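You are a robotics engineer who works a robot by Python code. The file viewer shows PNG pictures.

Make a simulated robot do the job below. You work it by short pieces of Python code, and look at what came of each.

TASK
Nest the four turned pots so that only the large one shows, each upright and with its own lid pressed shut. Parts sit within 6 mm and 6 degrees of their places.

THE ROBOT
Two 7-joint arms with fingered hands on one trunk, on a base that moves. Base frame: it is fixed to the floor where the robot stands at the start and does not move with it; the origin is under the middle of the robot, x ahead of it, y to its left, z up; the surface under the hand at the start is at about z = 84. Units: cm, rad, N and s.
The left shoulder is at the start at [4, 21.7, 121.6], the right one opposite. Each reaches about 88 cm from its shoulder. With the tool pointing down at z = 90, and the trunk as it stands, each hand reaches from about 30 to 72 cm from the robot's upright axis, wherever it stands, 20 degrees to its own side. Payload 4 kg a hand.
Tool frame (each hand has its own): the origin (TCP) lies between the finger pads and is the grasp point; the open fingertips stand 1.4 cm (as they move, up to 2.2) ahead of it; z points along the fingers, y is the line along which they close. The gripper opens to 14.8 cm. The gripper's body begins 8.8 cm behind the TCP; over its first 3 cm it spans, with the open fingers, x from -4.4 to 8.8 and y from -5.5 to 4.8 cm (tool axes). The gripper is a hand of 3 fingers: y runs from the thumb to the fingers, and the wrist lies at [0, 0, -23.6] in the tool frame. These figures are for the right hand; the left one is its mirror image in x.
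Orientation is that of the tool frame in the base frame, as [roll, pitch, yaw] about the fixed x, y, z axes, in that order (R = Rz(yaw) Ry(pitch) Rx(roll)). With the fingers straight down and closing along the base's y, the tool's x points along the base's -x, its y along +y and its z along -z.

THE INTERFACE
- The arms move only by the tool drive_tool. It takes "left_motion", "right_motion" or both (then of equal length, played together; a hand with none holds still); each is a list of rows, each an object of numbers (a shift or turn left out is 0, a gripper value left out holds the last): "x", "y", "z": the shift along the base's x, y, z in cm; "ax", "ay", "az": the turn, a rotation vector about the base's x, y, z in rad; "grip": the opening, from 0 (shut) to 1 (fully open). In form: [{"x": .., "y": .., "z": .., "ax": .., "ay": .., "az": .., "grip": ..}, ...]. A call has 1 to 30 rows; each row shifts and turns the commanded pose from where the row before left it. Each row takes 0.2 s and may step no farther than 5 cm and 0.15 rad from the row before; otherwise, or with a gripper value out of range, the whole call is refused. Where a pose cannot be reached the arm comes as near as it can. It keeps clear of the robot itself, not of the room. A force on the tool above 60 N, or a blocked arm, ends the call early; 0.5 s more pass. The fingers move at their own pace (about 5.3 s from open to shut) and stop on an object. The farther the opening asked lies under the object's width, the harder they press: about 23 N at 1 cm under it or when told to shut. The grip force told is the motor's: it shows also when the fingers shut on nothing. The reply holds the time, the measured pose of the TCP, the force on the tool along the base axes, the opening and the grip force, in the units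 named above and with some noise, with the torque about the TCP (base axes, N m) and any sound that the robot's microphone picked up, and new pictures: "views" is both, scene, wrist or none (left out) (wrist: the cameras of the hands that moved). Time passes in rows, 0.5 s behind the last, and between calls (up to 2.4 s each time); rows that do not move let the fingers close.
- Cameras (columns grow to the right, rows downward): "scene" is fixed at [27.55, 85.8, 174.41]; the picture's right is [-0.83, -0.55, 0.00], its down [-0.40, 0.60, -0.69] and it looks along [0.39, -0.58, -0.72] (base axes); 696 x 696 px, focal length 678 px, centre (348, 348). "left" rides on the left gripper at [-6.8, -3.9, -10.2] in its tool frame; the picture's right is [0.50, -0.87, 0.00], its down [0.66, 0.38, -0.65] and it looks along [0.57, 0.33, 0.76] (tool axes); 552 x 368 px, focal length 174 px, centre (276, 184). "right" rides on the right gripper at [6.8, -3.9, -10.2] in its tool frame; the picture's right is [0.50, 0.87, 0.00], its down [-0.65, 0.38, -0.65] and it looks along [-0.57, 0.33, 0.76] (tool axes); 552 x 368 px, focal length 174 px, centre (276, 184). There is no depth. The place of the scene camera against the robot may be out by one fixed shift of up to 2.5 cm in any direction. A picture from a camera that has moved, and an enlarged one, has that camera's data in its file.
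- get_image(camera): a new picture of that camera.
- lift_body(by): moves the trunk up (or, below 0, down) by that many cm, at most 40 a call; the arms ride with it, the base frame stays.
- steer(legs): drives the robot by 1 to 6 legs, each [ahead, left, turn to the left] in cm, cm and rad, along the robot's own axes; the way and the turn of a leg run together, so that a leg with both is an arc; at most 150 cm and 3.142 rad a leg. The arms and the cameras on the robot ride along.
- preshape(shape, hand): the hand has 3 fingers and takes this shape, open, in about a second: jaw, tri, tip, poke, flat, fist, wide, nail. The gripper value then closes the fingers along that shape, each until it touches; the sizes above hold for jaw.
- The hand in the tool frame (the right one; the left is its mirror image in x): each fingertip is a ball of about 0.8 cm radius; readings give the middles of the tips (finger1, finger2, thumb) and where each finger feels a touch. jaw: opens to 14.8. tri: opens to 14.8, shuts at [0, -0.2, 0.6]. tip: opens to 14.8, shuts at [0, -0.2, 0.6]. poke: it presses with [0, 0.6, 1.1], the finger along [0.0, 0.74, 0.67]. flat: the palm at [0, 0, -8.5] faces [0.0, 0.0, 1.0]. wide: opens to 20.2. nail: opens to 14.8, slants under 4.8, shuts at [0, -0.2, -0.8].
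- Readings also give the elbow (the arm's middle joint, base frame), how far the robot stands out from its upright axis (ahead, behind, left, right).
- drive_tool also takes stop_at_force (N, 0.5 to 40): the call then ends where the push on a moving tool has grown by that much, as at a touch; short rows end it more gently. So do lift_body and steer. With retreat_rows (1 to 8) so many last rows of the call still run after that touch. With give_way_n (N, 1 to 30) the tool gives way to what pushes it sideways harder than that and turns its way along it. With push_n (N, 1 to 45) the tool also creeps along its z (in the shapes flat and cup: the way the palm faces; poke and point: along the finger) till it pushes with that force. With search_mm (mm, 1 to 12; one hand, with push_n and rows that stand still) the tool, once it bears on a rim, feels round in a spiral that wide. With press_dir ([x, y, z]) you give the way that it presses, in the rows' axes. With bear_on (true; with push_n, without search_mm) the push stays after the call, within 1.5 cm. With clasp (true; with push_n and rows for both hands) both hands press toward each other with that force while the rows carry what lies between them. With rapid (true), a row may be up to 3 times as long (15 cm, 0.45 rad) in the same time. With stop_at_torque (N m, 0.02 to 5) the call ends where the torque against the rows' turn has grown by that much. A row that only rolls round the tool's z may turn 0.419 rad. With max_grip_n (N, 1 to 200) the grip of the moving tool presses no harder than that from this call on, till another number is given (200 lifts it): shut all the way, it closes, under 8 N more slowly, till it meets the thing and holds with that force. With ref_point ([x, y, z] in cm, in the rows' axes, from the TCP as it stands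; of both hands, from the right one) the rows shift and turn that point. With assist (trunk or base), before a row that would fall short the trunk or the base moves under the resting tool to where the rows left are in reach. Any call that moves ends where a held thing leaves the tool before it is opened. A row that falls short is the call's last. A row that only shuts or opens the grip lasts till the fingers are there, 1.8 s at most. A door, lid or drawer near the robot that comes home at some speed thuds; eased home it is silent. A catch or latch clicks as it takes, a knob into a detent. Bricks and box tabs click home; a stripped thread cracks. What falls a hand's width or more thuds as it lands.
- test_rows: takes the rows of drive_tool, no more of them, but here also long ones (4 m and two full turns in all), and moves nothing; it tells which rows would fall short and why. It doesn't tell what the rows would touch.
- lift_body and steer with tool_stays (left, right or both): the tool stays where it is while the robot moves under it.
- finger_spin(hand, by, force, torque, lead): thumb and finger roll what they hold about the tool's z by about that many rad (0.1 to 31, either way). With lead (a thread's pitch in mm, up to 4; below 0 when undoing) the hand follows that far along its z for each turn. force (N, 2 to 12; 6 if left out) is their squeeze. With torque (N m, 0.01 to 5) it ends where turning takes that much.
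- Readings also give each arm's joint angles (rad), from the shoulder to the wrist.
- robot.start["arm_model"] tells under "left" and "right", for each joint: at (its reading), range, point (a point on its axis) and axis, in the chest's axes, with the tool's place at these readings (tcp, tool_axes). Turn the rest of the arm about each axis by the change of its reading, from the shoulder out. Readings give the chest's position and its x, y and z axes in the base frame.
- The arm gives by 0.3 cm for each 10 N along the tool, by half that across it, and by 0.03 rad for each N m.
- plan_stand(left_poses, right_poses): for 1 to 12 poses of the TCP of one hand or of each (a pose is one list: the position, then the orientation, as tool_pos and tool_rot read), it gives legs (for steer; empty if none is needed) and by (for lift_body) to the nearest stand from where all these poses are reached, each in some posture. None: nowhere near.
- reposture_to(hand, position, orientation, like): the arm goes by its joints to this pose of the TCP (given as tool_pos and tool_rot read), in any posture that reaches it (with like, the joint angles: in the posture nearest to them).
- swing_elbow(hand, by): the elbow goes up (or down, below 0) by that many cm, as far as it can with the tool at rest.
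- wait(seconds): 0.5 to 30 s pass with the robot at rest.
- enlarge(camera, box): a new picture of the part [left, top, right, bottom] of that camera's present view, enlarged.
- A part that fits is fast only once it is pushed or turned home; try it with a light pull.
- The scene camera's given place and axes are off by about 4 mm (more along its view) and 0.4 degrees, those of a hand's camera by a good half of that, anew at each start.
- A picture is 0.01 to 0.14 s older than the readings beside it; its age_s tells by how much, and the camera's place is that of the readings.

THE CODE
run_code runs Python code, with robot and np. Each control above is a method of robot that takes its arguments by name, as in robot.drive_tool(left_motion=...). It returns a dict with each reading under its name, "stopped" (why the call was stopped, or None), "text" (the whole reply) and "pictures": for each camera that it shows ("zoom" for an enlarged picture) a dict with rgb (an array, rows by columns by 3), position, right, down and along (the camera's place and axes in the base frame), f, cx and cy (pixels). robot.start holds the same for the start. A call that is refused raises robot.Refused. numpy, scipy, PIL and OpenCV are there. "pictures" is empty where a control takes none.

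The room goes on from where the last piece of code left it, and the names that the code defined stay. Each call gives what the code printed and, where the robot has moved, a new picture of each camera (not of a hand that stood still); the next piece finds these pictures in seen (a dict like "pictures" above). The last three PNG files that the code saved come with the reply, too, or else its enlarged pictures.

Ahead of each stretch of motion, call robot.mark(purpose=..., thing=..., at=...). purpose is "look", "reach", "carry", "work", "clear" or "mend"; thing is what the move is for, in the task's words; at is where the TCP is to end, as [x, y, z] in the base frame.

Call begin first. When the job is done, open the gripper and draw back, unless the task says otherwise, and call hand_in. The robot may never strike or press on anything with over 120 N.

Request:
begin()

```text
The code runs in /workdir/runs/start0.
t: 0.0
left_tool_pos: [33.81, 39.72, 115.25]
left_tool_rot: [-3.14, -0.002, -3.141]
left_wrist_force: [-0.3, -1.3, 0.3]
left_wrist_torque: [-0.01, 0.01, 0.01]
left_grip_width: 14.79
left_gripper_force: 0.1
left_shape: jaw
left_fingertips: [[-7.16, 4.13, 0.55], [7.06, 4.18, 0.6], [-0.03, -8.23, 0.54]]
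left_joint angles: [-0.122, 2.07, 0.344, 2.079, -1.609, 1.805, -1.529]
left_elbow: [8.68, 53.08, 139.6]
right_tool_pos: [38.18, -2.87, 117.26]
right_tool_rot: [-3.141, -0.004, 3.139]
right_wrist_force: [0.0, -0.1, -0.3]
right_wrist_torque: [0.0, 0.03, 0.01]
right_grip_width: 14.79
right_gripper_force: 0.1
right_shape: jaw
right_fingertips: [[7.08, 4.15, 0.63], [-7.07, 4.13, 0.64], [-0.02, -8.23, 0.53]]
right_joint angles: [1.873, 0.302, -1.286, 1.888, -2.005, 2.292, 2.416]
right_elbow: [38.12, -29.91, 132.97]
trunk travel left (down, up): [-38.7, 11.9]
robot x, y, heading: [0.23, -0.18, -0.004]
stands out: [46.5, 27.6, 61.5, 35.9]
chest position: [0.4, 0.26, 121.51]
chest axes: [[1.0, 0.0, -0.0036], [0.0, 1.0, -0.0016], [0.0036, 0.0016, 1.0]]
at 0 s; pictures: scene, right, left
```

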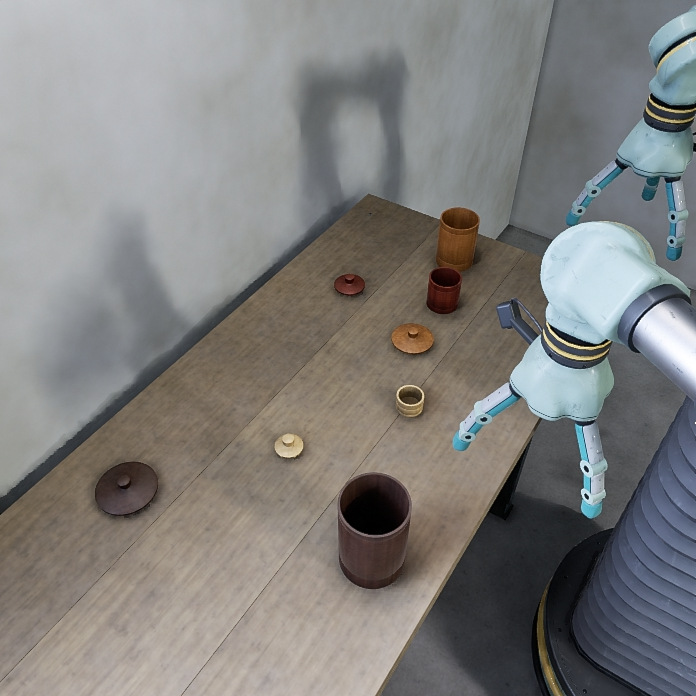

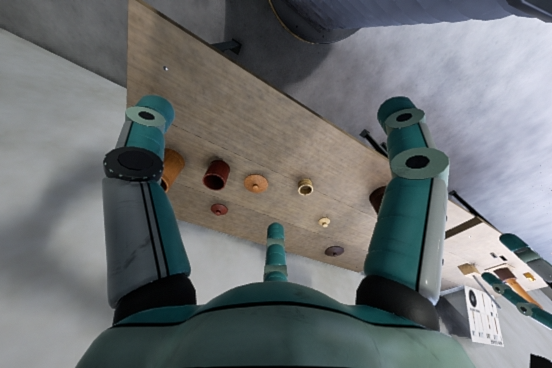

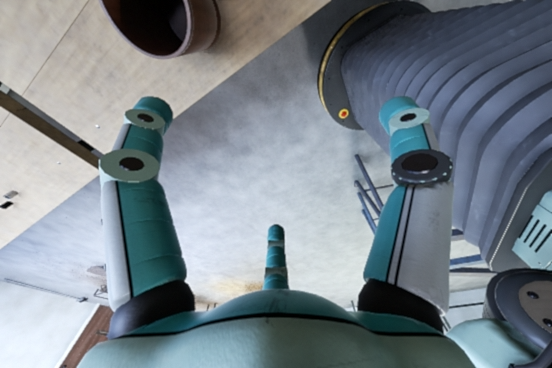

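```python
import numpy as np, json
from PIL import Image
s=robot.start
print([k for k in s.keys()])
for c,p in s['pictures'].items():
    print(c,{k:(v if k!='rgb' else v.shape) for k,v in p.items()})
print(s['arm_model'])
Z={}
for n,b in dict(big=[315,460,435,600],mid=[400,195,520,325],lids=[370,310,490,430]).items():
    r=robot.enlarge(camera='scene',box=b)
    Z[n]=r['pictures']['zoom']
    print({k:(v if k!='rgb' else v.shape) for k,v in Z[n].items()})
    Image.fromarray(Z[n]['rgb']).save(n+'.png')
```

```text
['stopped', 'text', 't', 'left_tool_pos', 'left_tool_rot', 'left_wrist_force', 'left_wrist_torque', 'left_grip_width', 'left_gripper_force', 'left_shape', 'left_fingertips', 'left_joint angles', 'left_elbow', 'right_tool_pos', 'right_tool_rot', 'right_wrist_force', 'right_wrist_torque', 'right_grip_width', 'right_gripper_force', 'right_shape', 'right_fingertips', 'right_joint angles', 'right_elbow', 'trunk travel left (down, up)', 'robot x, y, heading', 'stands out', 'chest position', 'chest axes', 'pictures', 'arm_model']
scene {'position': array([ 27.55,  85.8 , 174.41]), 'right': array([-0.8319, -0.5549,  0.    ]), 'down': array([-0.399 ,  0.5982, -0.6949]), 'along': array([ 0.3856, -0.5781, -0.7191]), 'f': 678.3, 'cx': 348.0, 'cy': 348.0, 'age_s': 0.04, 'rgb': (696, 696, 3)}
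right {'position': array([ 31.51,  -6.74, 127.31]), 'right': array([-0.4999,  0.8661,  0.0012]), 'down': array([0.6577, 0.3788, 0.6511]), 'along': array([ 0.5635,  0.3262, -0.7589]), 'f': 174.0, 'cx': 276.0, 'cy': 184.0, 'age_s': 0.041, 'rgb': (368, 552, 3)}
left {'position': array([ 40.73,  35.92, 125.31]), 'right': array([-0.5005, -0.8657,  0.0029]), 'down': array([-0.654 ,  0.3802,  0.6539]), 'along': array([-0.5673,  0.3254, -0.7565]), 'f': 174.0, 'cx': 276.0, 'cy': 184.0, 'age_s': 0.025, 'rgb': (368, 552, 3)}
{'left': {'at': [-0.122, 2.07031, 0.34383, 2.07851, -1.60902, 1.8045, -1.52908], 'range': [[-1.15192, 2.96706], [-0.40143, 2.56563], [-2.56563, 2.56563], [0.03491, 2.51327], [-2.86234, 2.86234], [-2.86234, 2.86234], [-3.00197, 3.00197]], 'point': [[3.56, 14.45, 0.12], [3.56, 21.47, 0.13], [4.18, 31.08, 5.36], [8.55, 53.01, 18.1], [17.4, 50.04, 18.97], [32.89, 39.31, 17.6], [32.92, 39.32, 12.1]], 'axis': [[0.0, -1.0, -0.0016], [0.993, 0.0002, -0.1181], [-0.0566, -0.8771, -0.477], [0.2371, 0.4523, -0.8598], [-0.82, 0.5677, 0.0725], [0.0327, 0.8641, 0.5022], [-0.0063, -0.0021, 1.0]], 'slides': [False, False, False, False, False, False, False], 'tcp': [33.04, 39.36, -5.96], 'tool_axes': [[-1.0, -0.0003, -0.0063], [-0.0004, 1.0, 0.0021], [0.0063, 0.0021, -1.0]]}, 'right': {'at': [1.87187, 0.30247, -1.28683, 1.88845, -2.00486, 2.29092, 2.41606], 'range': [[-1.15192, 2.96706], [-0.40143, 2.56563], [-2.56563, 2.56563], [0.03491, 2.51327], [-2.86234, 2.86234], [-2.86234, 2.86234], [-3.00197, 3.00197]], 'point': [[3.56, -14.83, 0.07], [3.56, -21.84, 0.06], [13.54, -25.11, 3.19], [37.39, -29.98, 11.57], [39.23, -21.41, 14.92], [37.25, -3.22, 19.59], [37.27, -3.2, 14.09]], 'axis': [[0.0, -1.0, -0.0016], [0.3, 0.0015, -0.9539], [0.9107, -0.2982, 0.2859], [-0.3676, -0.2689,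 0.8903], [-0.1052, 0.9632, 0.2474], [-0.6448, 0.5775, -0.5008], [0.0042, 0.0037, -1.0]], 'slides': [False, False, False, False, False, False, False], 'tcp': [37.35, -3.14, -3.98], 'tool_axes': [[-1.0, 0.0017, -0.0042], [0.0016, 1.0, 0.0037], [0.0042, 0.0037, -1.0]]}}
{'position': array([ 27.55,  85.8 , 174.41]), 'right': array([-0.8319, -0.5549,  0.    ]), 'down': array([-0.399 ,  0.5982, -0.6949]), 'along': array([ 0.3856, -0.5781, -0.7191]), 'f': 3372.0, 'cx': 213.8, 'cy': -556.8, 'age_s': 0.04, 'rgb': (696, 696, 3)}
{'position': array([ 27.55,  85.8 , 174.41]), 'right': array([-0.8319, -0.5549,  0.    ]), 'down': array([-0.399 ,  0.5982, -0.6949]), 'along': array([ 0.3856, -0.5781, -0.7191]), 'f': 3631.3, 'cx': -251.6, 'cy': 819.1, 'age_s': 0.04, 'rgb': (696, 696, 3)}
{'position': array([ 27.55,  85.8 , 174.41]), 'right': array([-0.8319, -0.5549,  0.    ]), 'down': array([-0.399 ,  0.5982, -0.6949]), 'along': array([ 0.3856, -0.5781, -0.7191]), 'f': 3934.0, 'cx': -127.6, 'cy': 220.4, 'age_s': 0.04, 'rgb': (696, 696, 3)}
at 0 s; pictures: big.png, mid.png, lids.png
```

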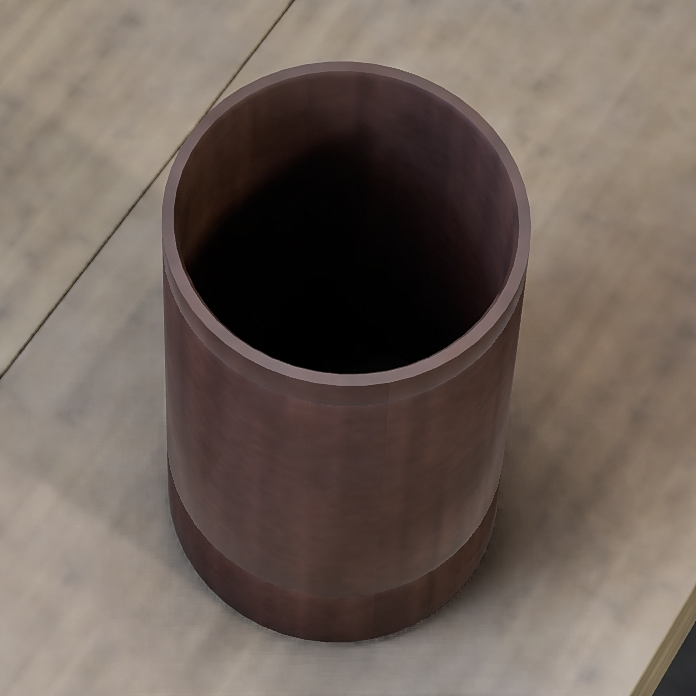

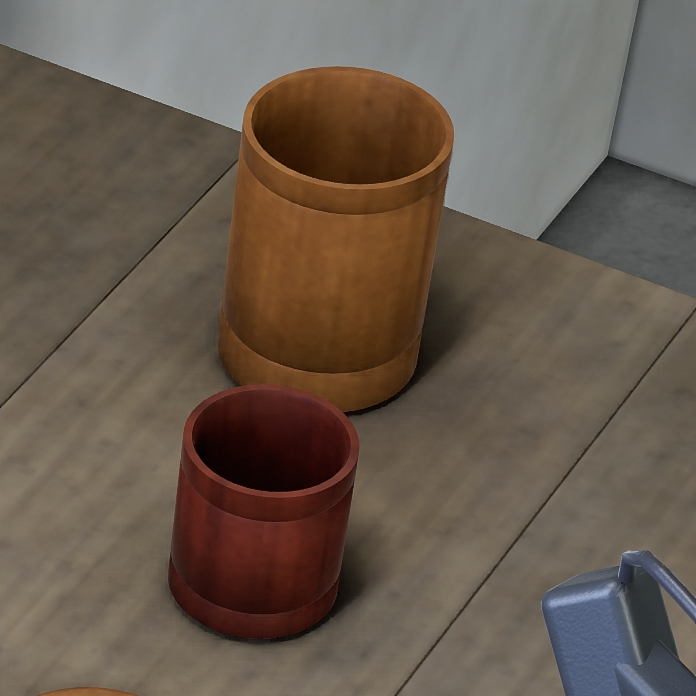

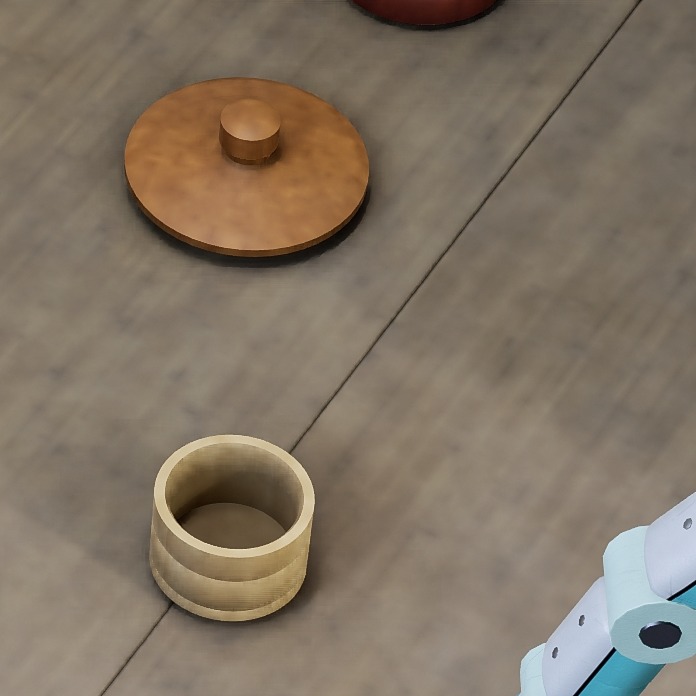

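```python
for n,b in dict(lbig=[70,430,186,546],lsmall=[232,388,348,504],lred=[292,228,408,344]).items():
    r=robot.enlarge(camera='scene',box=b)
    Z[n]=r['pictures']['zoom']
    print({k:(v if k!='rgb' else v.shape) for k,v in Z[n].items()})
    Image.fromarray(Z[n]['rgb']).save(n+'.png')
```

```text
{'position': array([ 27.55,  85.8 , 174.41]), 'right': array([-0.8319, -0.5549,  0.    ]), 'down': array([-0.399 ,  0.5982, -0.6949]), 'along': array([ 0.3856, -0.5781, -0.7191]), 'f': 4069.6, 'cx': 1668.0, 'cy': -492.0, 'age_s': 0.04, 'rgb': (696, 696, 3)}
{'position': array([ 27.55,  85.8 , 174.41]), 'right': array([-0.8319, -0.5549,  0.    ]), 'down': array([-0.399 ,  0.5982, -0.6949]), 'along': array([ 0.3856, -0.5781, -0.7191]), 'f': 4069.6, 'cx': 696.0, 'cy': -240.0, 'age_s': 0.04, 'rgb': (696, 696, 3)}
{'position': array([ 27.55,  85.8 , 174.41]), 'right': array([-0.8319, -0.5549,  0.    ]), 'down': array([-0.399 ,  0.5982, -0.6949]), 'along': array([ 0.3856, -0.5781, -0.7191]), 'f': 4069.6, 'cx': 336.0, 'cy': 720.0, 'age_s': 0.04, 'rgb': (696, 696, 3)}
at 0 s; pictures: lbig.png, lsmall.png, lred.png
```

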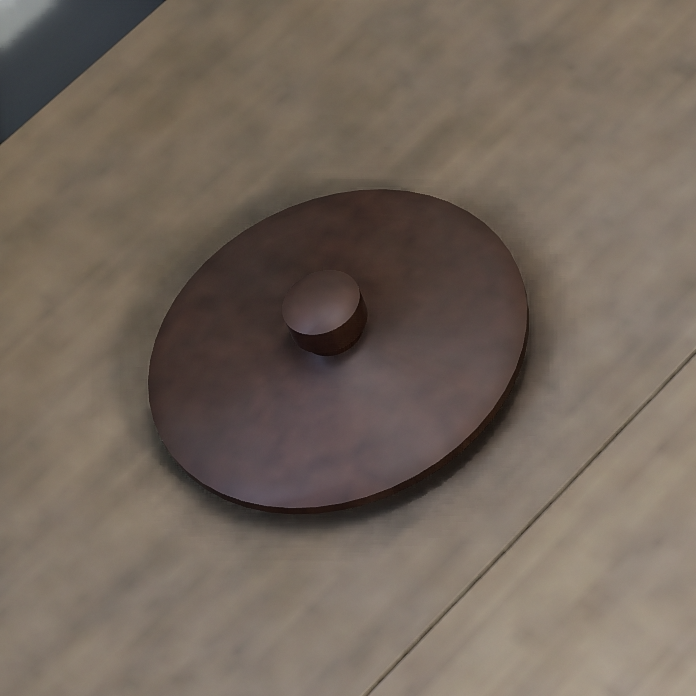

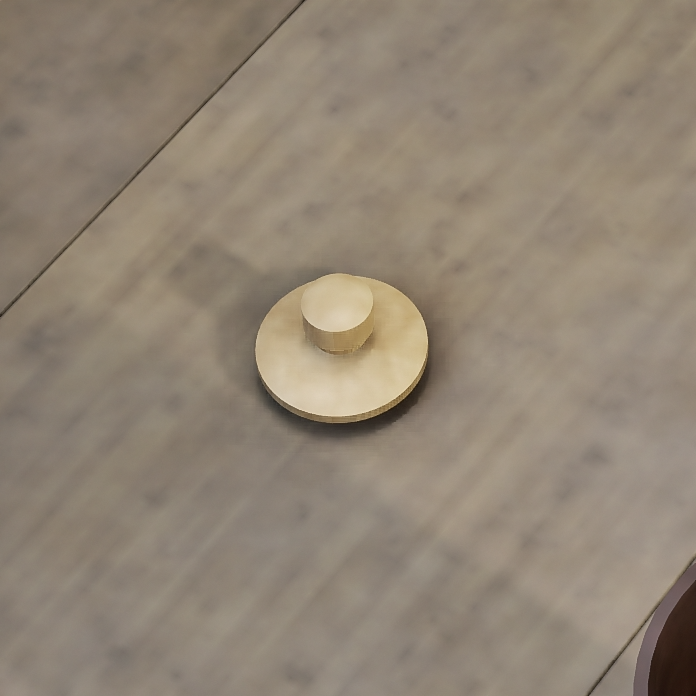

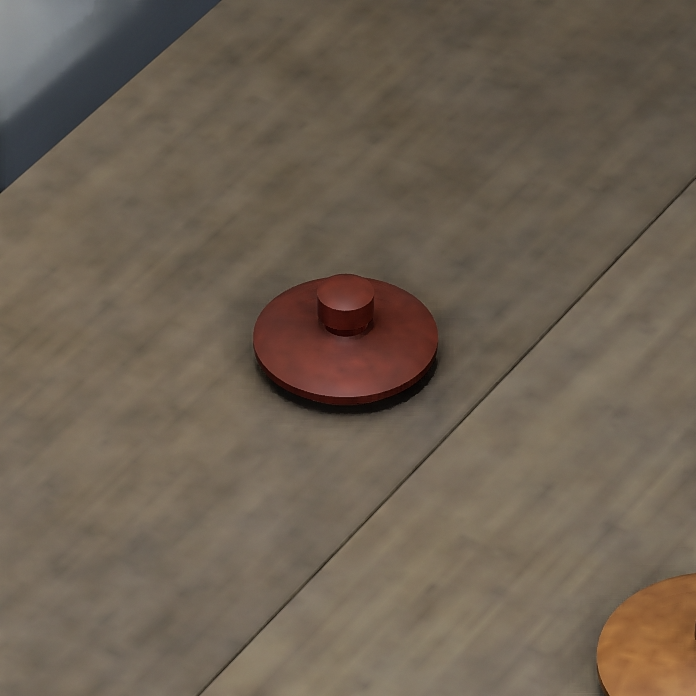

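```python
def ray(p,u,v):
    d=np.array(p['along'])+np.array(p['right'])*(u-p['cx'])/p['f']+np.array(p['down'])*(v-p['cy'])/p['f']
    return np.array(p['position'],float),d/np.linalg.norm(d)
def onz(p,u,v,z):
    o,d=ray(p,u,v); return o+d*(z-o[2])/d[2]
def proj(p,X):
    X=np.atleast_2d(X)-np.array(p['position'])
    w=X@np.array(p['along'])
    return np.stack([p['cx']+p['f']*(X@np.array(p['right']))/w,p['cy']+p['f']*(X@np.array(p['down']))/w],-1)
def tri(rs):
    A=np.zeros((3,3));b=np.zeros(3)
    for o,d in rs:
        M=np.eye(3)-np.outer(d,d);A+=M;b+=M@o
    X=np.linalg.solve(A,b)
    return X,[float(np.linalg.norm(np.cross(X-o,d))) for o,d in rs]
def zoom(n,cam,b):
    r=robot.enlarge(camera=cam,box=[int(x) for x in b]);Z[n]=r['pictures']['zoom'];Image.fromarray(Z[n]['rgb']).save(n+'.png');return Z[n]
for n,c,b in [('r1','right',[190,150,290,220]),('r2','right',[270,170,400,262]),('l1','left',[90,0,230,92])]:
    z=zoom(n,c,b);print({k:(v if k!='rgb' else v.shape) for k,v in z.items()})
sc=s['pictures']['scene']
for n,(u,v) in dict(big=(371,560),org=(455,260),red=(442,303),small=(410,406),lbig=(127,490),lsmall=(289,447),lorg=(412,340),lred=(349,286)).items():
    print(n,onz(sc,u,v,84).round(1))
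```

```text
{'position': array([ 31.51,  -6.74, 127.31]), 'right': array([-0.4999,  0.8661,  0.0012]), 'down': array([0.6577, 0.3788, 0.6511]), 'along': array([ 0.5635,  0.3262, -0.7589]), 'f': 914.9, 'cx': 465.3, 'cy': 178.7, 'age_s': 0.041, 'rgb': (368, 552, 3)}
{'position': array([ 31.51,  -6.74, 127.31]), 'right': array([-0.4999,  0.8661,  0.0012]), 'down': array([0.6577, 0.3788, 0.6511]), 'along': array([ 0.5635,  0.3262, -0.7589]), 'f': 696.1, 'cx': 40.0, 'cy': 56.0, 'age_s': 0.041, 'rgb': (368, 552, 3)}
{'position': array([ 40.73,  35.92, 125.31]), 'right': array([-0.5005, -0.8657,  0.0029]), 'down': array([-0.654 ,  0.3802,  0.6539]), 'along': array([-0.5673,  0.3254, -0.7565]), 'f': 686.2, 'cx': 733.4, 'cy': 725.5, 'age_s': 0.025, 'rgb': (368, 552, 3)}
big [50.  46.2 84. ]
org [ 71.6 -21.   84. ]
red [67.4 -7.5 84. ]
small [59.5 18.7 84. ]
lbig [87.5 57.3 84. ]
lsmall [71.6 37.  84. ]
lorg [67.2  4.7 84. ]
lred [85.6 -1.6 84. ]
at 0 s; pictures: r1.png, r2.png, l1.png
```

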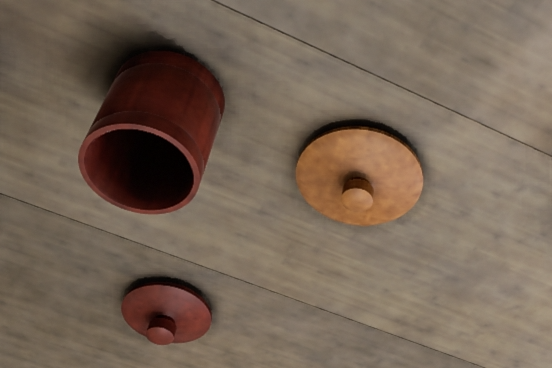

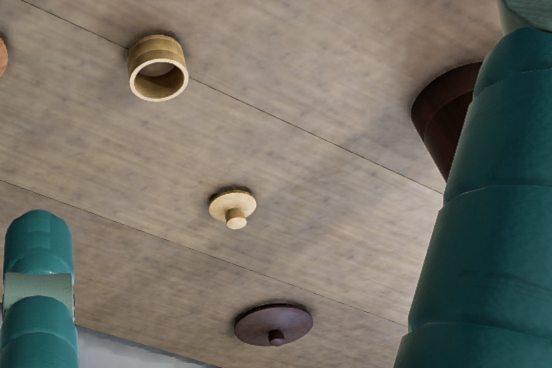

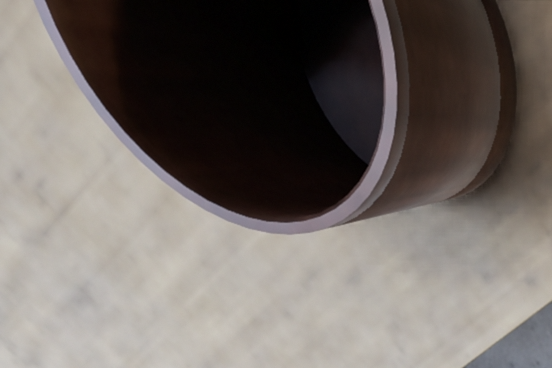

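```python
pairs=dict(lorg=(('lids',250,119),('r1',358,199)),lred=(('lred',346,293),('r1',160,336)),lsmall=(('lsmall',337,302),('r2',236,223)),lbig=(('lbig',321,302),('r2',277,342)),small=(('lids',234,495.5),('r2',159,80)),red=(('mid',271,440),('r1',140,169)))
for n,pp in pairs.items():
    X,e=tri([ray(Z[a],u,v) for a,u,v in pp]);print(n,X.round(2),np.round(e,2))
for n,c,b in [('r3','right',[192,150,277,207]),('r4','right',[278,170,368,230]),('r5','right',[140,140,230,200])]:
    z=zoom(n,c,b)
```

```text
lorg [66.36  5.77 87.25] [0.46 0.46]
lred [84.54 -0.49 87.13] [0.44 0.44]
lsmall [70.84 37.6  87.02] [0.38 0.38]
lbig [86.81 57.54 86.85] [0.4 0.4]
small [58.96 19.59 87.59] [0.38 0.38]
red [66.56 -6.21 91.4 ] [0.48 0.48]
at 0 s; pictures: r3.png, r4.png, r5.png
```

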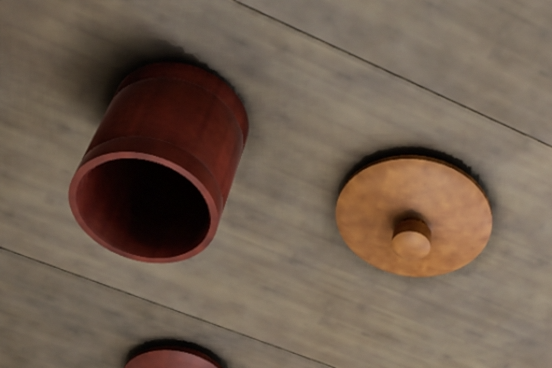

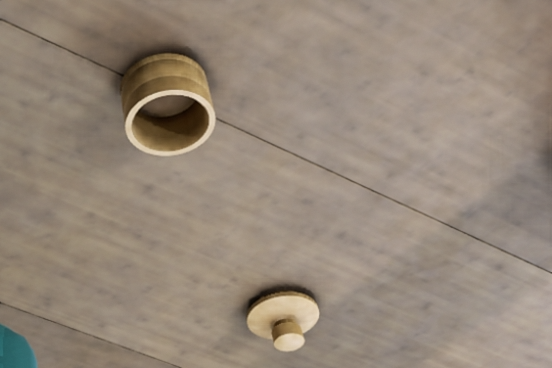

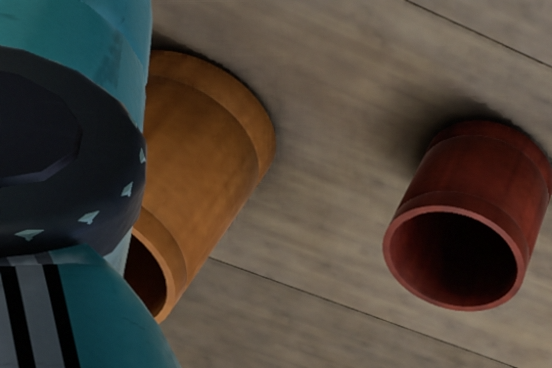

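```python
from scipy.spatial.transform import Rotation as Rot
from PIL import ImageDraw
def Rm(rpy): return Rot.from_euler('xyz',rpy).as_matrix()
def tipsW(r,h):
    return np.array(r[h+'_tool_pos'])+np.array(r[h+'_fingertips'])@Rm(r[h+'_tool_rot']).T
def draw(p,name,pts=(),circles=(),balls=(),gain=1.0):
    im=Image.fromarray(np.clip(255*(p['rgb']/255.)**(1/gain),0,255).astype(np.uint8));d=ImageDraw.Draw(im)
    for X in pts:
        u,v=proj(p,X)[0];d.line([u-5,v,u+5,v],fill='red');d.line([u,v-5,u,v+5],fill='red')
    for (x,y,z,r) in circles:
        t=np.linspace(0,2*np.pi,73)
        for u,v in proj(p,np.stack([x+r*np.cos(t),y+r*np.sin(t),z+0*t],-1)): d.ellipse([u-.7,v-.7,u+.7,v+.7],fill=(0,255,0))
    for X,r in balls:
        u,v=proj(p,X)[0];rr=r*p['f']/((X-p['position'])@p['along']);d.ellipse([u-rr,v-rr,u+rr,v+rr],outline='red')
    im.save(name+'.png')
TL=tipsW(s,'left');TR=tipsW(s,'right')
print(TL,TR,proj(sc,TL),proj(sc,TR))
zoom('tl','scene',[440,380,620,560]);zoom('tr','scene',[556,150,696,290])
draw(Z['tl'],'tl',balls=[(X,.8) for X in TL]);draw(Z['tr'],'tr',balls=[(X,.8) for X in TR])
```

```text
[[ 40.96642413  43.85336081 114.67910416]
 [ 26.74632533  43.89485353 114.65746468]
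 [ 33.84382419  31.48916901 114.72304927]] [[ 31.10830914   1.29797433 116.65586558]
 [ 45.25805657   1.24128287 116.58927767]
 [ 38.17656097 -11.10033141 116.73480183]] [[461.54232431 451.66705387]
 [590.60264681 518.12431784]
 [568.08656712 405.24162208]] [[672.75779502 260.50446451]
 [572.42766629 226.20837999]
 [647.98896725 200.25960573]]
at 0 s; pictures: tl.png, tr.png
```

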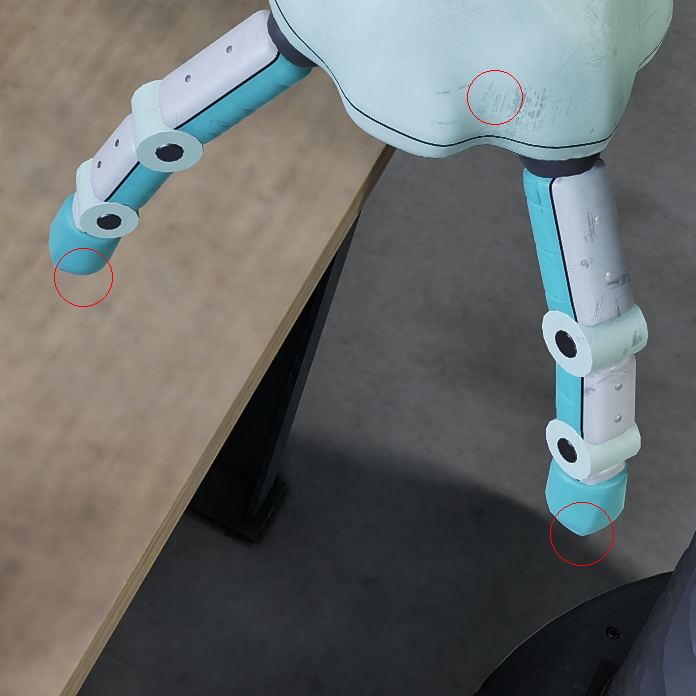

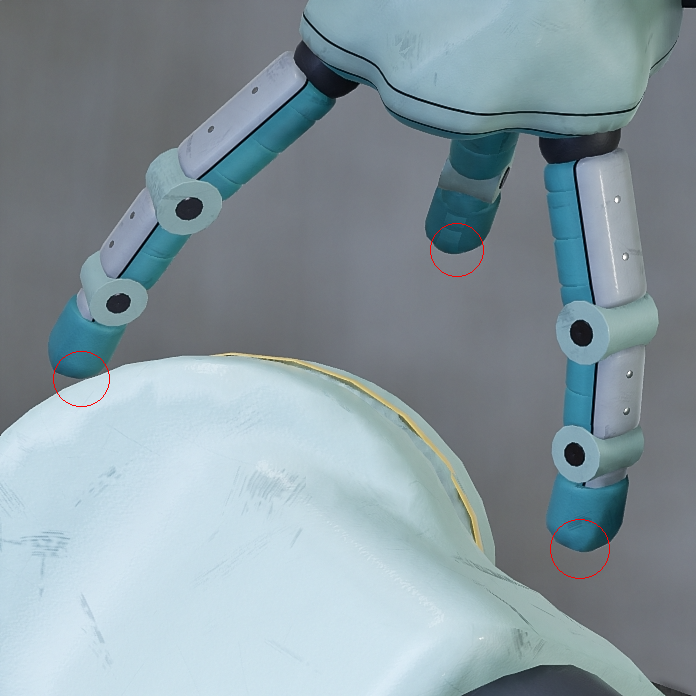

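```python
from scipy.optimize import least_squares
from scipy import ndimage as ndi
import cv2
def corr(p,dp,dr):
    q=dict(p);R=Rot.from_rotvec(dr).as_matrix()
    q['position']=np.array(p['position'])+dp
    for k in('right','down','along'): q[k]=R@np.array(p[k])
    return q
tipobs=[('tl',TL[0],79,246),('tl',TL[1],583,503),('tr',TR[1],77,351),('tr',TR[0],582,521),('tr',TR[2],454,226)]
names=list(pairs)
def res(x):
    r=list(x[:3]/1.3)+list(x[3:6]/.006)+list(x[6:9]/.22)+list(x[9:12]/.004)
    for a,X,u,v in tipobs:
        q=corr(Z[a],x[:3],x[3:6]);r+=list((proj(q,X)[0]-[u,v])/4)
    for i,n in enumerate(names):
        X=x[12+3*i:15+3*i]
        (a,u,v),(b,u2,v2)=pairs[n]
        r+=list((proj(corr(Z[a],x[:3],x[3:6]),X)[0]-[u,v])/1.5)
        r+=list((proj(corr(Z[b],x[6:9],x[9:12]),X)[0]-[u2,v2])/1.)
    return np.array(r)
x0=np.concatenate([np.zeros(12)]+[tri([ray(Z[a],u,v) for a,u,v in pairs[n]])[0] for n in names])
o=least_squares(res,x0);x=o.x
sd=np.sqrt(np.diag(np.linalg.inv(o.jac.T@o.jac)))
print(x[:12].round(4),sd[:12].round(4),o.cost)
for i,n in enumerate(names):print(n,x[12+3*i:15+3*i].round(2),sd[12+3*i:15+3*i].round(2))
SC=(x[:3].copy(),x[3:6].copy())
def fitc(p,pts,z):
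    P=np.array([onz(p,u,v,z)[:2] for u,v in pts])
    A=np.c_[2*P,np.ones(len(P))];k=np.linalg.lstsq(A,(P**2).sum(1),rcond=None)[0]
    return np.array([k[0],k[1],z,np.sqrt(k[2]+k[0]**2+k[1]**2)])
man=dict(big=('big',[(163,222),(530,222),(345,62),(350,386)],(335,642)),org=('mid',[(243,120),(454,135),(345,66),(352,189)],(350,410)),red=('mid',[(183,436),(359,445),(270,384),(272,497)],(255,639)),small=('lids',[(154,493),(315,497),(234,435),(235,557)],(228,621)))
from scipy.optimize import brentq
for n,(a,pts,b) in man.items():
    q=corr(Z[a],*SC)
    for zt in (84,84.3):
        B=onz(q,*b,zt)
        def f(z):
            c=fitc(q,pts,z); d=B[:2]-c[:2]; return np.sign(d@(q['position'][:2]-c[:2]))*np.linalg.norm(d)-c[3]
        z=brentq(f,84.5,110);print(n,zt,fitc(q,pts,z).round(2))
```

```text
[-2.648e-01  4.622e-01 -8.009e-01 -2.100e-03  5.000e-04 -8.000e-04
  1.055e-01 -3.600e-02  8.230e-02 -1.300e-03 -8.000e-04  1.900e-03] [0.2927 0.1847 0.4561 0.0036 0.0041 0.0018 0.152  0.215  0.1976 0.0035
 0.0033 0.0032] 2.551982210810487
lorg [66.32  5.92 86.87] [0.23 0.25 0.31]
lred [84.38 -0.31 86.9 ] [0.34 0.31 0.36]
lsmall [70.71 37.86 86.69] [0.27 0.23 0.35]
lbig [86.61 57.75 86.59] [0.42 0.25 0.44]
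small [58.91 19.83 87.17] [0.2  0.23 0.29]
red [66.49 -6.08 91.07] [0.23 0.29 0.31]
big 84 [49.64 46.39 98.25  4.68]
big 84.3 [49.56 46.52 98.5   4.66]
org 84 [ 71.03 -19.98  94.46   3.92]
org 84.3 [ 70.89 -19.63  94.73   3.9 ]
red 84 [66.68 -6.48 90.75  3.1 ]
red 84.3 [66.55 -6.17 91.03  3.09]
small 84 [58.99 19.61 86.9   2.3 ]
small 84.3 [58.89 19.84 87.19  2.29]
at 0 s; pictures: none, as the robot has not moved
```

```python
q=corr(sc,*SC)
for uv in [(376,694),(470,535),(537,421),(370,194),(0,514),(540,256)]: print(uv,onz(q,*uv,84).round(1))
for uv in [(505,519),(492,512),(513,506)]: print('leg',onz(q,*uv,0).round(1))
pr=s['pictures']['right'];pl=s['pictures']['left']
for uv in [(140,2),(250,73),(350,137)]: print('edge r',onz(pr,*uv,84).round(1))
for uv in [(238,48),(365,135)]: print('leg r',onz(pr,*uv,0).round(1))
for uv in [(330,1),(200,100),(2,247)]: print('edge l',onz(pl,*uv,84).round(1))
for uv in [(318,85),(335,38),(365,130)]: print('base l',onz(pl,*uv,15).round(1))
D=[np.pi,0,np.pi]
P=dict(lsmall=[70.7,37.9],small=[58.9,19.8],red=[66.5,-6.1],org=[70.9,-19.7],big=[49.6,46.5],lred=[84.4,-.3],lorg=[66.3,5.9],lbig=[86.6,57.8])
L=[P['lsmall']+[87]+D,P['small']+[90]+D,P['lbig']+[87]+D,P['big']+[105]+D,P['red']+[99]+D]
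R_=[P['lred']+[87]+D,P['red']+[93]+D,P['org']+[106]+D,P['lorg']+[87]+D,P['big']+[114]+D]
print(robot.plan_stand(left_poses=L,right_poses=R_)['text'])
print(robot.plan_stand(left_poses=L[:2]+L[4:],right_poses=R_)['text'])
print(robot.plan_stand(right_poses=R_+L[:2])['text'])
print(robot.plan_stand(right_poses=R_+L[:2],left_poses=L[2:4])['text'])
zoom('a','scene',[440,400,696,696]);zoom('b','left',[276,0,552,280]);zoom('c','right',[180,0,552,150]);
```

```text
(376, 694) [39.6 61.4 84. ]
(470, 535) [39.6 35.5 84. ]
(537, 421) [39.7 10.5 84. ]
(370, 194) [ 99.  -31.1  84. ]
(0, 514) [99.3 71.2 84. ]
(540, 256) [ 56.5 -31.3  84. ]
leg [ 45.1 -22.1   0. ]
leg [ 49.2 -22.1   0. ]
leg [ 44.9 -27.3   0. ]
edge r [ 39.5 -29.2  84. ]
edge r [39.6 -8.4 84. ]
edge r [39.5 20.7 84. ]
leg r [ 47.4 -22.7  -0. ]
leg r [48.1 82.8  0. ]
edge l [39.7 26.1 84. ]
edge l [39.5 55.9 84. ]
edge l [ 39.5 179.8  84. ]
base l [ 9.8 26.2 15. ]
base l [24.8 11.6 15. ]
base l [-30.7   8.8  15. ]
legs: None
by: None
legs: None
by: None
legs: [[15.0, 7.5, 0.0], [0.0, 0.0, 1.047]]
by: -10.0
legs: [[22.5, 30.0, 0.0]]
by: -20.0
at 0 s; pictures: scene, a.png, b.png, c.png
```

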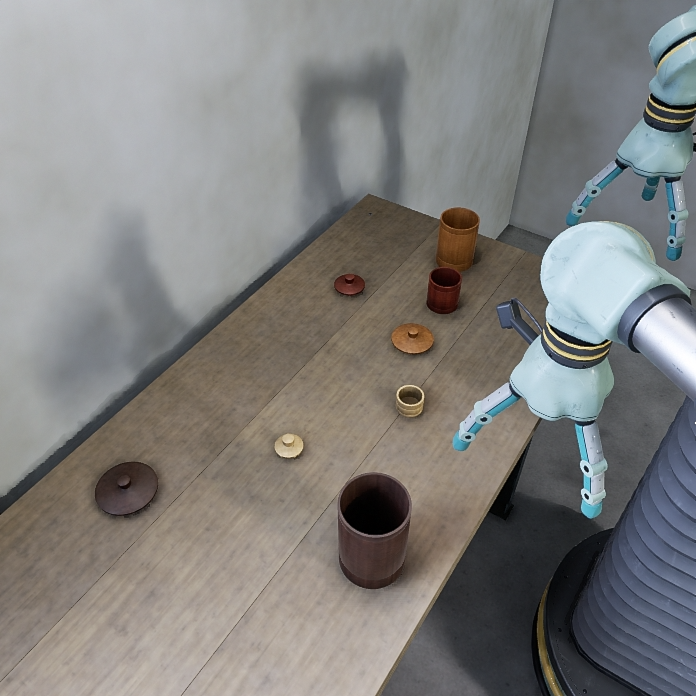

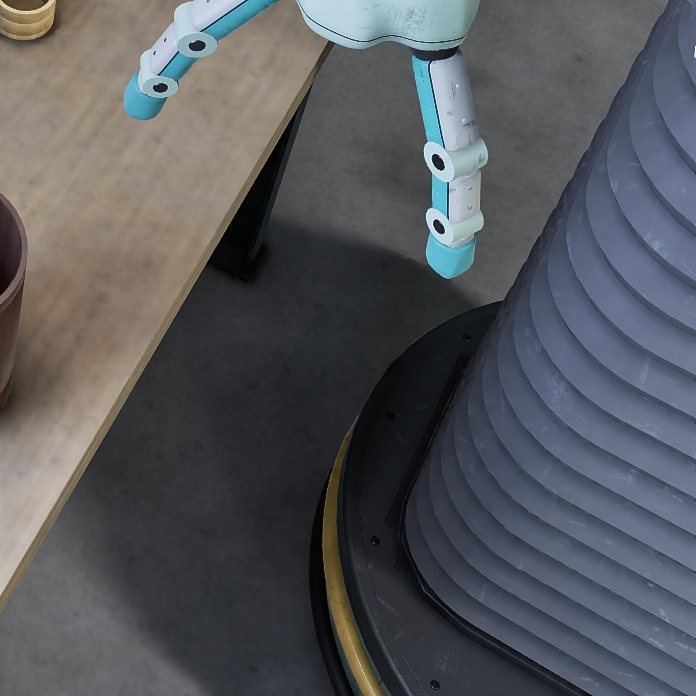

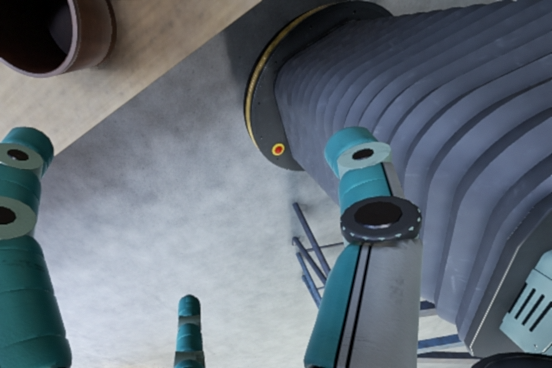

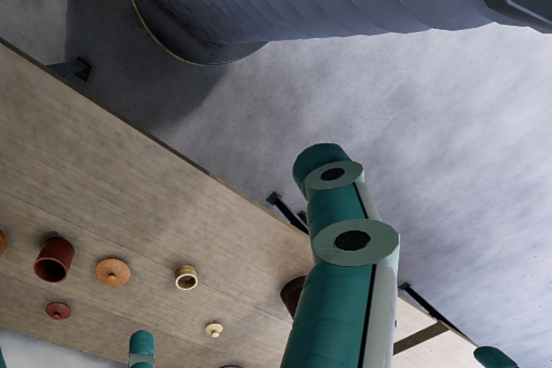

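```python
qa=corr(Z['a'],*SC)
def plane(p,a,b):
    o,d1=ray(p,*a);_,d2=ray(p,*b);n=np.cross(d1,d2);n/=np.linalg.norm(n);return n,n@o
pls=dict(sceneFR=plane(qa,(420,465),(668,0)),leftFR=plane(Z['b'],(305,42),(490,2)),leftBL=plane(Z['b'],(285,152),(330,205)),rightFL=plane(Z['c'],(280,41),(480,27)))
for z in (25,50,75,84):
    print(z)
    for k,(n,d) in pls.items():
        m=n[:2]/np.linalg.norm(n[:2]);dd=(d-n[2]*z)/np.linalg.norm(n[:2])
        if dd<0:m,dd=-m,-dd
        print('  ',k,m.round(2),round(dd,1))
AM=s['arm_model']
def fk(h,q,full=False):
    m=AM[h];R=np.eye(3);t=np.zeros(3);pts=[]
    for i in range(7):
        p=np.array(m['point'][i]);a=np.array(m['axis'][i]);a=a/np.linalg.norm(a)
        pts.append(R@p+t)
        Ri=Rot.from_rotvec(a*(q[i]-m['at'][i])).as_matrix()
        t=t+R@(p-Ri@p);R=R@Ri
    out=(R@np.array(m['tcp'])+t,R@np.array(m['tool_axes']).T)
    return out+(pts,) if full else out
def Rdown(psi): # psi: turn about base z from the start orientation
    return Rot.from_rotvec([0,0,psi]).as_matrix()@np.diag([-1.,1,-1])
def ik(h,X,R,q0,w=0.02):
    lo,hi=np.array(AM[h]['range']).T
    def f(q):
        p,Q=fk(h,q);return np.r_[p-X,30*Rot.from_matrix(Q@R.T).as_rotvec(),w*(q-q0)]
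    o=least_squares(f,np.clip(q0,lo+.06,hi-.06),bounds=(lo+.05,hi-.05));return o.x,np.linalg.norm(o.fun[:6])
for st in ([21,28,113],[22,28,113],[22,32,113]):
  print(st)
  for h,seq in (('right',[('lsmall',87),('small',89),('red',97),('lred',87),('red',93),('org',105),('lorg',87),('org',96),('big',113),('big',97)]),('left',[('lsmall',87),('small',89),('lbig',87),('big',104)])):
    qq=np.array(AM[h]['at'])
    for n,z in seq:
        qq,e=ik(h,np.array(P[n]+[z])-st,Rdown(0),qq);print('  ',h,n,z,qq.round(2),round(e,2),(fk(h,qq,1)[2][3]+st).round(0))
zoom('a','right',[276,0,552,100]);zoom('b','left',[376,100,552,368]);
```

```text
25
   sceneFR [ 1.   -0.06] 20.2
   leftFR [ 0.94 -0.35] 19.7
   leftBL [-0.32  0.95] 20.0
   rightFL [0.84 0.55] 22.6
50
   sceneFR [ 1.   -0.06] 20.5
   leftFR [ 0.94 -0.35] 21.2
   leftBL [-0.32  0.95] 20.3
   rightFL [0.84 0.55] 22.6
75
   sceneFR [ 1.   -0.06] 20.8
   leftFR [ 0.94 -0.35] 22.7
   leftBL [-0.32  0.95] 20.5
   rightFL [0.84 0.55] 22.6
84
   sceneFR [ 1.   -0.06] 20.9
   leftFR [ 0.94 -0.35] 23.3
   leftBL [-0.32  0.95] 20.6
   rightFL [0.84 0.55] 22.7
[21, 28, 113]
   right lsmall 87 [ 1.5  -0.07 -1.55  1.24 -2.26  1.91  2.27] 0.0 [ 61.  12. 111.]
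   right small 89 [ 1.49  0.48 -1.49  2.14 -2.28  2.02  2.55] 0.0 [ 58.  -8. 111.]
   right red 97 [ 1.75  1.04 -1.57  1.84 -2.16  2.09  1.66] 0.0 [ 45. -24. 117.]
   right lred 87 [ 1.53  0.51 -1.59  0.94 -2.16  1.85  1.41] 0.0 [ 58.  -9. 112.]
   right red 93 [ 1.63  1.05 -1.54  1.86 -2.19  2.02  1.71] 0.0 [ 45. -24. 114.]
   right org 105 [ 2.01  1.03 -1.77  1.29 -2.23  2.27  1.  ] 0.0 [ 44. -24. 122.]
   right lorg 87 [ 1.42  0.8  -1.45  1.95 -2.32  1.99  2.05] 0.0 [ 52. -18. 109.]
   right org 96 [ 1.71  1.1  -1.57  1.39 -2.25  2.11  1.15] 0.0 [ 44. -25. 116.]
   right big 113 [ 1.93 -0.35 -1.12  1.42 -2.24  2.49  2.5 ] 0.0 [ 55.  21. 126.]
   right big 97 [ 1.54 -0.34 -1.31  1.67 -2.43  2.34  2.71] 0.0 [ 58.  21. 113.]
   left lsmall 87 [-1.1   2.52  0.91  1.98 -1.66  1.1  -0.69] 8.93 [ 53.  69. 126.]
   left small 89 [-1.1   2.52  1.12  2.31 -1.7   1.02 -0.26] 19.01 [ 53.  69. 126.]
   left lbig 87 [-1.1   2.52  0.65  1.38 -1.32  1.08 -1.42] 8.59 [ 53.  69. 125.]
   left big 104 [-0.43  2.52  0.77  2.44 -1.23  1.21 -0.66] 0.0 [ 39.  69. 140.]
[22, 28, 113]
   right lsmall 87 [ 1.5  -0.06 -1.55  1.29 -2.26  1.92  2.3 ] 0.0 [ 62.  11. 111.]
   right small 89 [ 1.48  0.48 -1.49  2.18 -2.28  2.03  2.58] 0.0 [ 59.  -8. 110.]
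   right red 97 [ 1.74  1.06 -1.56  1.88 -2.16  2.1   1.68] 0.0 [ 46. -24. 117.]
   right lred 87 [ 1.53  0.55 -1.58  1.02 -2.17  1.85  1.46] 0.0 [ 58. -10. 112.]
   right red 93 [ 1.63  1.07 -1.53  1.9  -2.19  2.02  1.73] 0.0 [ 46. -24. 114.]
   right org 105 [ 2.02  1.06 -1.77  1.34 -2.23  2.28  1.02] 0.0 [ 44. -24. 121.]
   right lorg 87 [ 1.41  0.81 -1.44  1.99 -2.32  2.    2.07] 0.0 [ 53. -18. 109.]
   right org 96 [ 1.7   1.12 -1.56  1.44 -2.26  2.12  1.16] 0.0 [ 44. -25. 116.]
   right big 113 [ 1.94 -0.35 -1.13  1.45 -2.19  2.45  2.56] 0.0 [ 56.  21. 127.]
   right big 97 [ 1.56 -0.34 -1.32  1.69 -2.38  2.29  2.77] 0.0 [ 59.  21. 114.]
   left lsmall 87 [-1.1   2.52  0.91  2.   -1.67  1.1  -0.66] 8.56 [ 54.  69. 126.]
   left small 89 [-1.1   2.52  1.13  2.33 -1.71  1.02 -0.24] 18.92 [ 54.  69. 126.]
   left lbig 87 [-1.1   2.52  0.65  1.39 -1.33  1.09 -1.41] 7.88 [ 54.  69. 125.]
   left big 104 [-0.43  2.5   0.8   2.46 -1.24  1.23 -0.63] 0.08 [ 40.  70. 140.]
[22, 32, 113]
   right lsmall 87 [ 1.49  0.05 -1.55  1.42 -2.27  1.93  2.31] 0.0 [ 62.  11. 110.]
   right small 89 [ 1.49  0.6  -1.49  2.23 -2.27  2.01  2.52] 0.0 [ 57.  -8. 111.]
   right red 97 [ 1.76  1.13 -1.59  1.82 -2.17  2.11  1.55] 0.0 [ 44. -22. 116.]
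   right lred 87 [ 1.53  0.59 -1.58  0.97 -2.17  1.85  1.36] 0.0 [ 58.  -8. 112.]
   right red 93 [ 1.63  1.14 -1.54  1.84 -2.2   2.02  1.6 ] 0.0 [ 43. -22. 114.]
   right org 105 [ 2.03  1.07 -1.79  1.21 -2.27  2.29  0.87] 0.0 [ 44. -20. 121.]
   right lorg 87 [ 1.43  0.91 -1.46  1.98 -2.29  1.96  1.99] 0.0 [ 50. -17. 110.]
   right org 96 [ 1.73  1.14 -1.6   1.32 -2.26  2.1   1.04] 0.0 [ 43. -22. 116.]
   right big 113 [ 1.86 -0.28 -1.04  1.6  -2.36  2.65  2.49] 0.0 [ 58.  23. 124.]
   right big 97 [ 1.47 -0.27 -1.25  1.84 -2.56  2.51  2.67] 0.0 [ 60.  23. 111.]
   left lsmall 87 [-1.1   2.52  0.95  2.04 -1.67  1.07 -0.6 ] 11.28 [ 54.  73. 126.]
   left small 89 [-1.1   2.52  1.14  2.33 -1.69  0.98 -0.21] 22.14 [ 54.  73. 126.]
   left lbig 87 [-1.1   2.52  0.7   1.47 -1.39  1.08 -1.3 ] 9.04 [ 54.  73. 125.]
   left big 104 [-0.68  2.52  1.13  2.44 -1.36  1.38 -0.44] 0.0 [ 46.  73. 137.]
at 0 s; pictures: a.png, b.png
```

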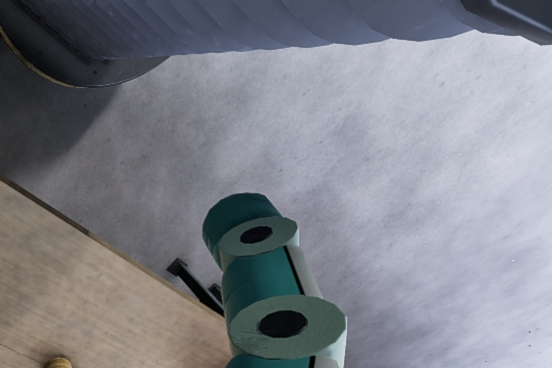

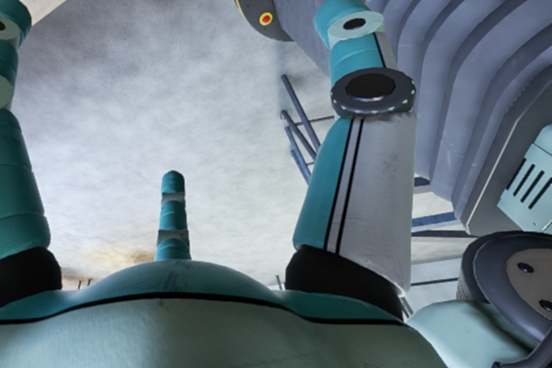

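```python
seq=[('lsmall',87),('small',89),('red',98),('lred',87),('red',93),('org',105),('lorg',87),('org',96),('big',113),('big',97),('lbig',87),('big',102)]
def evalst(X,Y,th,zc,psi=0,verbose=False):
    Rb=Rot.from_rotvec([0,0,th]).as_matrix();qq=np.array(AM['right']['at']);lo,hi=np.array(AM['right']['range']).T
    worst=0;e4=[];mg=9
    for n,z in seq:
        qq,e=ik('right',Rb.T@(np.array(P[n]+[z])-[X,Y,zc]),Rdown(psi),qq)
        worst=max(worst,e);e4.append(qq[3]);mg=min(mg,np.min(np.minimum(qq-lo,hi-qq)))
        if verbose:print('  ',n,z,qq.round(2),round(e,2),(Rb@fk('right',qq,1)[2][3]+[X,Y,zc]).round(0))
    return round(worst,2),round(min(e4),2),round(max(e4),2),round(mg,2)
for th in (.5,.65,.8,.95):
  for Y in (36,39,42,45):
    for zc in (112,116):
        print(th,Y,zc,evalst(14,Y,th,zc))
```

```text
0.5 36 112 (np.float64(19.21), np.float64(0.95), np.float64(2.35), np.float64(0.05))
0.5 36 116 (np.float64(20.5), np.float64(0.95), np.float64(2.35), np.float64(0.05))
0.5 39 112 (np.float64(17.15), np.float64(0.76), np.float64(2.35), np.float64(0.05))
0.5 39 116 (np.float64(18.47), np.float64(0.86), np.float64(2.34), np.float64(0.05))
0.5 42 112 (np.float64(15.14), np.float64(0.45), np.float64(2.34), np.float64(0.05))
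0.5 42 116 (np.float64(16.49), np.float64(0.62), np.float64(2.36), np.float64(0.05))
0.5 45 112 (np.float64(13.21), np.float64(0.19), np.float64(2.39), np.float64(0.05))
0.5 45 116 (np.float64(14.59), np.float64(0.19), np.float64(2.42), np.float64(0.05))
0.65 36 112 (np.float64(13.09), np.float64(0.97), np.float64(2.44), np.float64(0.05))
0.65 36 116 (np.float64(14.47), np.float64(1.05), np.float64(2.44), np.float64(0.05))
0.65 39 112 (np.float64(11.13), np.float64(0.78), np.float64(2.43), np.float64(0.05))
0.65 39 116 (np.float64(12.53), np.float64(0.87), np.float64(2.43), np.float64(0.05))
0.65 42 112 (np.float64(9.23), np.float64(0.46), np.float64(2.44), np.float64(0.05))
0.65 42 116 (np.float64(10.67), np.float64(0.62), np.float64(2.46), np.float64(0.05))
0.65 45 112 (np.float64(7.41), np.float64(0.19), np.float64(2.46), np.float64(0.05))
0.65 45 116 (np.float64(8.9), np.float64(0.19), np.float64(2.46), np.float64(0.05))
0.8 36 112 (np.float64(7.46), np.float64(0.94), np.float64(2.46), np.float64(0.05))
0.8 36 116 (np.float64(8.93), np.float64(1.02), np.float64(2.46), np.float64(0.05))
0.8 39 112 (np.float64(5.64), np.float64(0.72), np.float64(2.46), np.float64(0.05))
0.8 39 116 (np.float64(7.16), np.float64(0.82), np.float64(2.46), np.float64(0.05))
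0.8 42 112 (np.float64(3.92), np.float64(0.19), np.float64(2.46), np.float64(0.05))
0.8 42 116 (np.float64(5.48), np.float64(0.52), np.float64(2.46), np.float64(0.05))
0.8 45 112 (np.float64(3.45), np.float64(0.19), np.float64(2.46), np.float64(0.05))
0.8 45 116 (np.float64(4.27), np.float64(0.19), np.float64(2.46), np.float64(0.05))
0.95 36 112 (np.float64(2.66), np.float64(0.84), np.float64(2.46), np.float64(0.05))
0.95 36 116 (np.float64(4.24), np.float64(0.93), np.float64(2.46), np.float64(0.05))
0.95 39 112 (np.float64(2.73), np.float64(0.56), np.float64(2.46), np.float64(0.05))
0.95 39 116 (np.float64(3.54), np.float64(0.69), np.float64(2.46), np.float64(0.05))
0.95 42 112 (np.float64(4.35), np.float64(0.19), np.float64(2.46), np.float64(0.05))
0.95 42 116 (np.float64(5.2), np.float64(0.19), np.float64(2.46), np.float64(0.05))
0.95 45 112 (np.float64(5.8), np.float64(0.19), np.float64(2.46), np.float64(0.05))
0.95 45 116 (np.float64(6.68), np.float64(0.19), np.float64(2.46), np.float64(0.05))
at 0 s; pictures: none, as the robot has not moved
```

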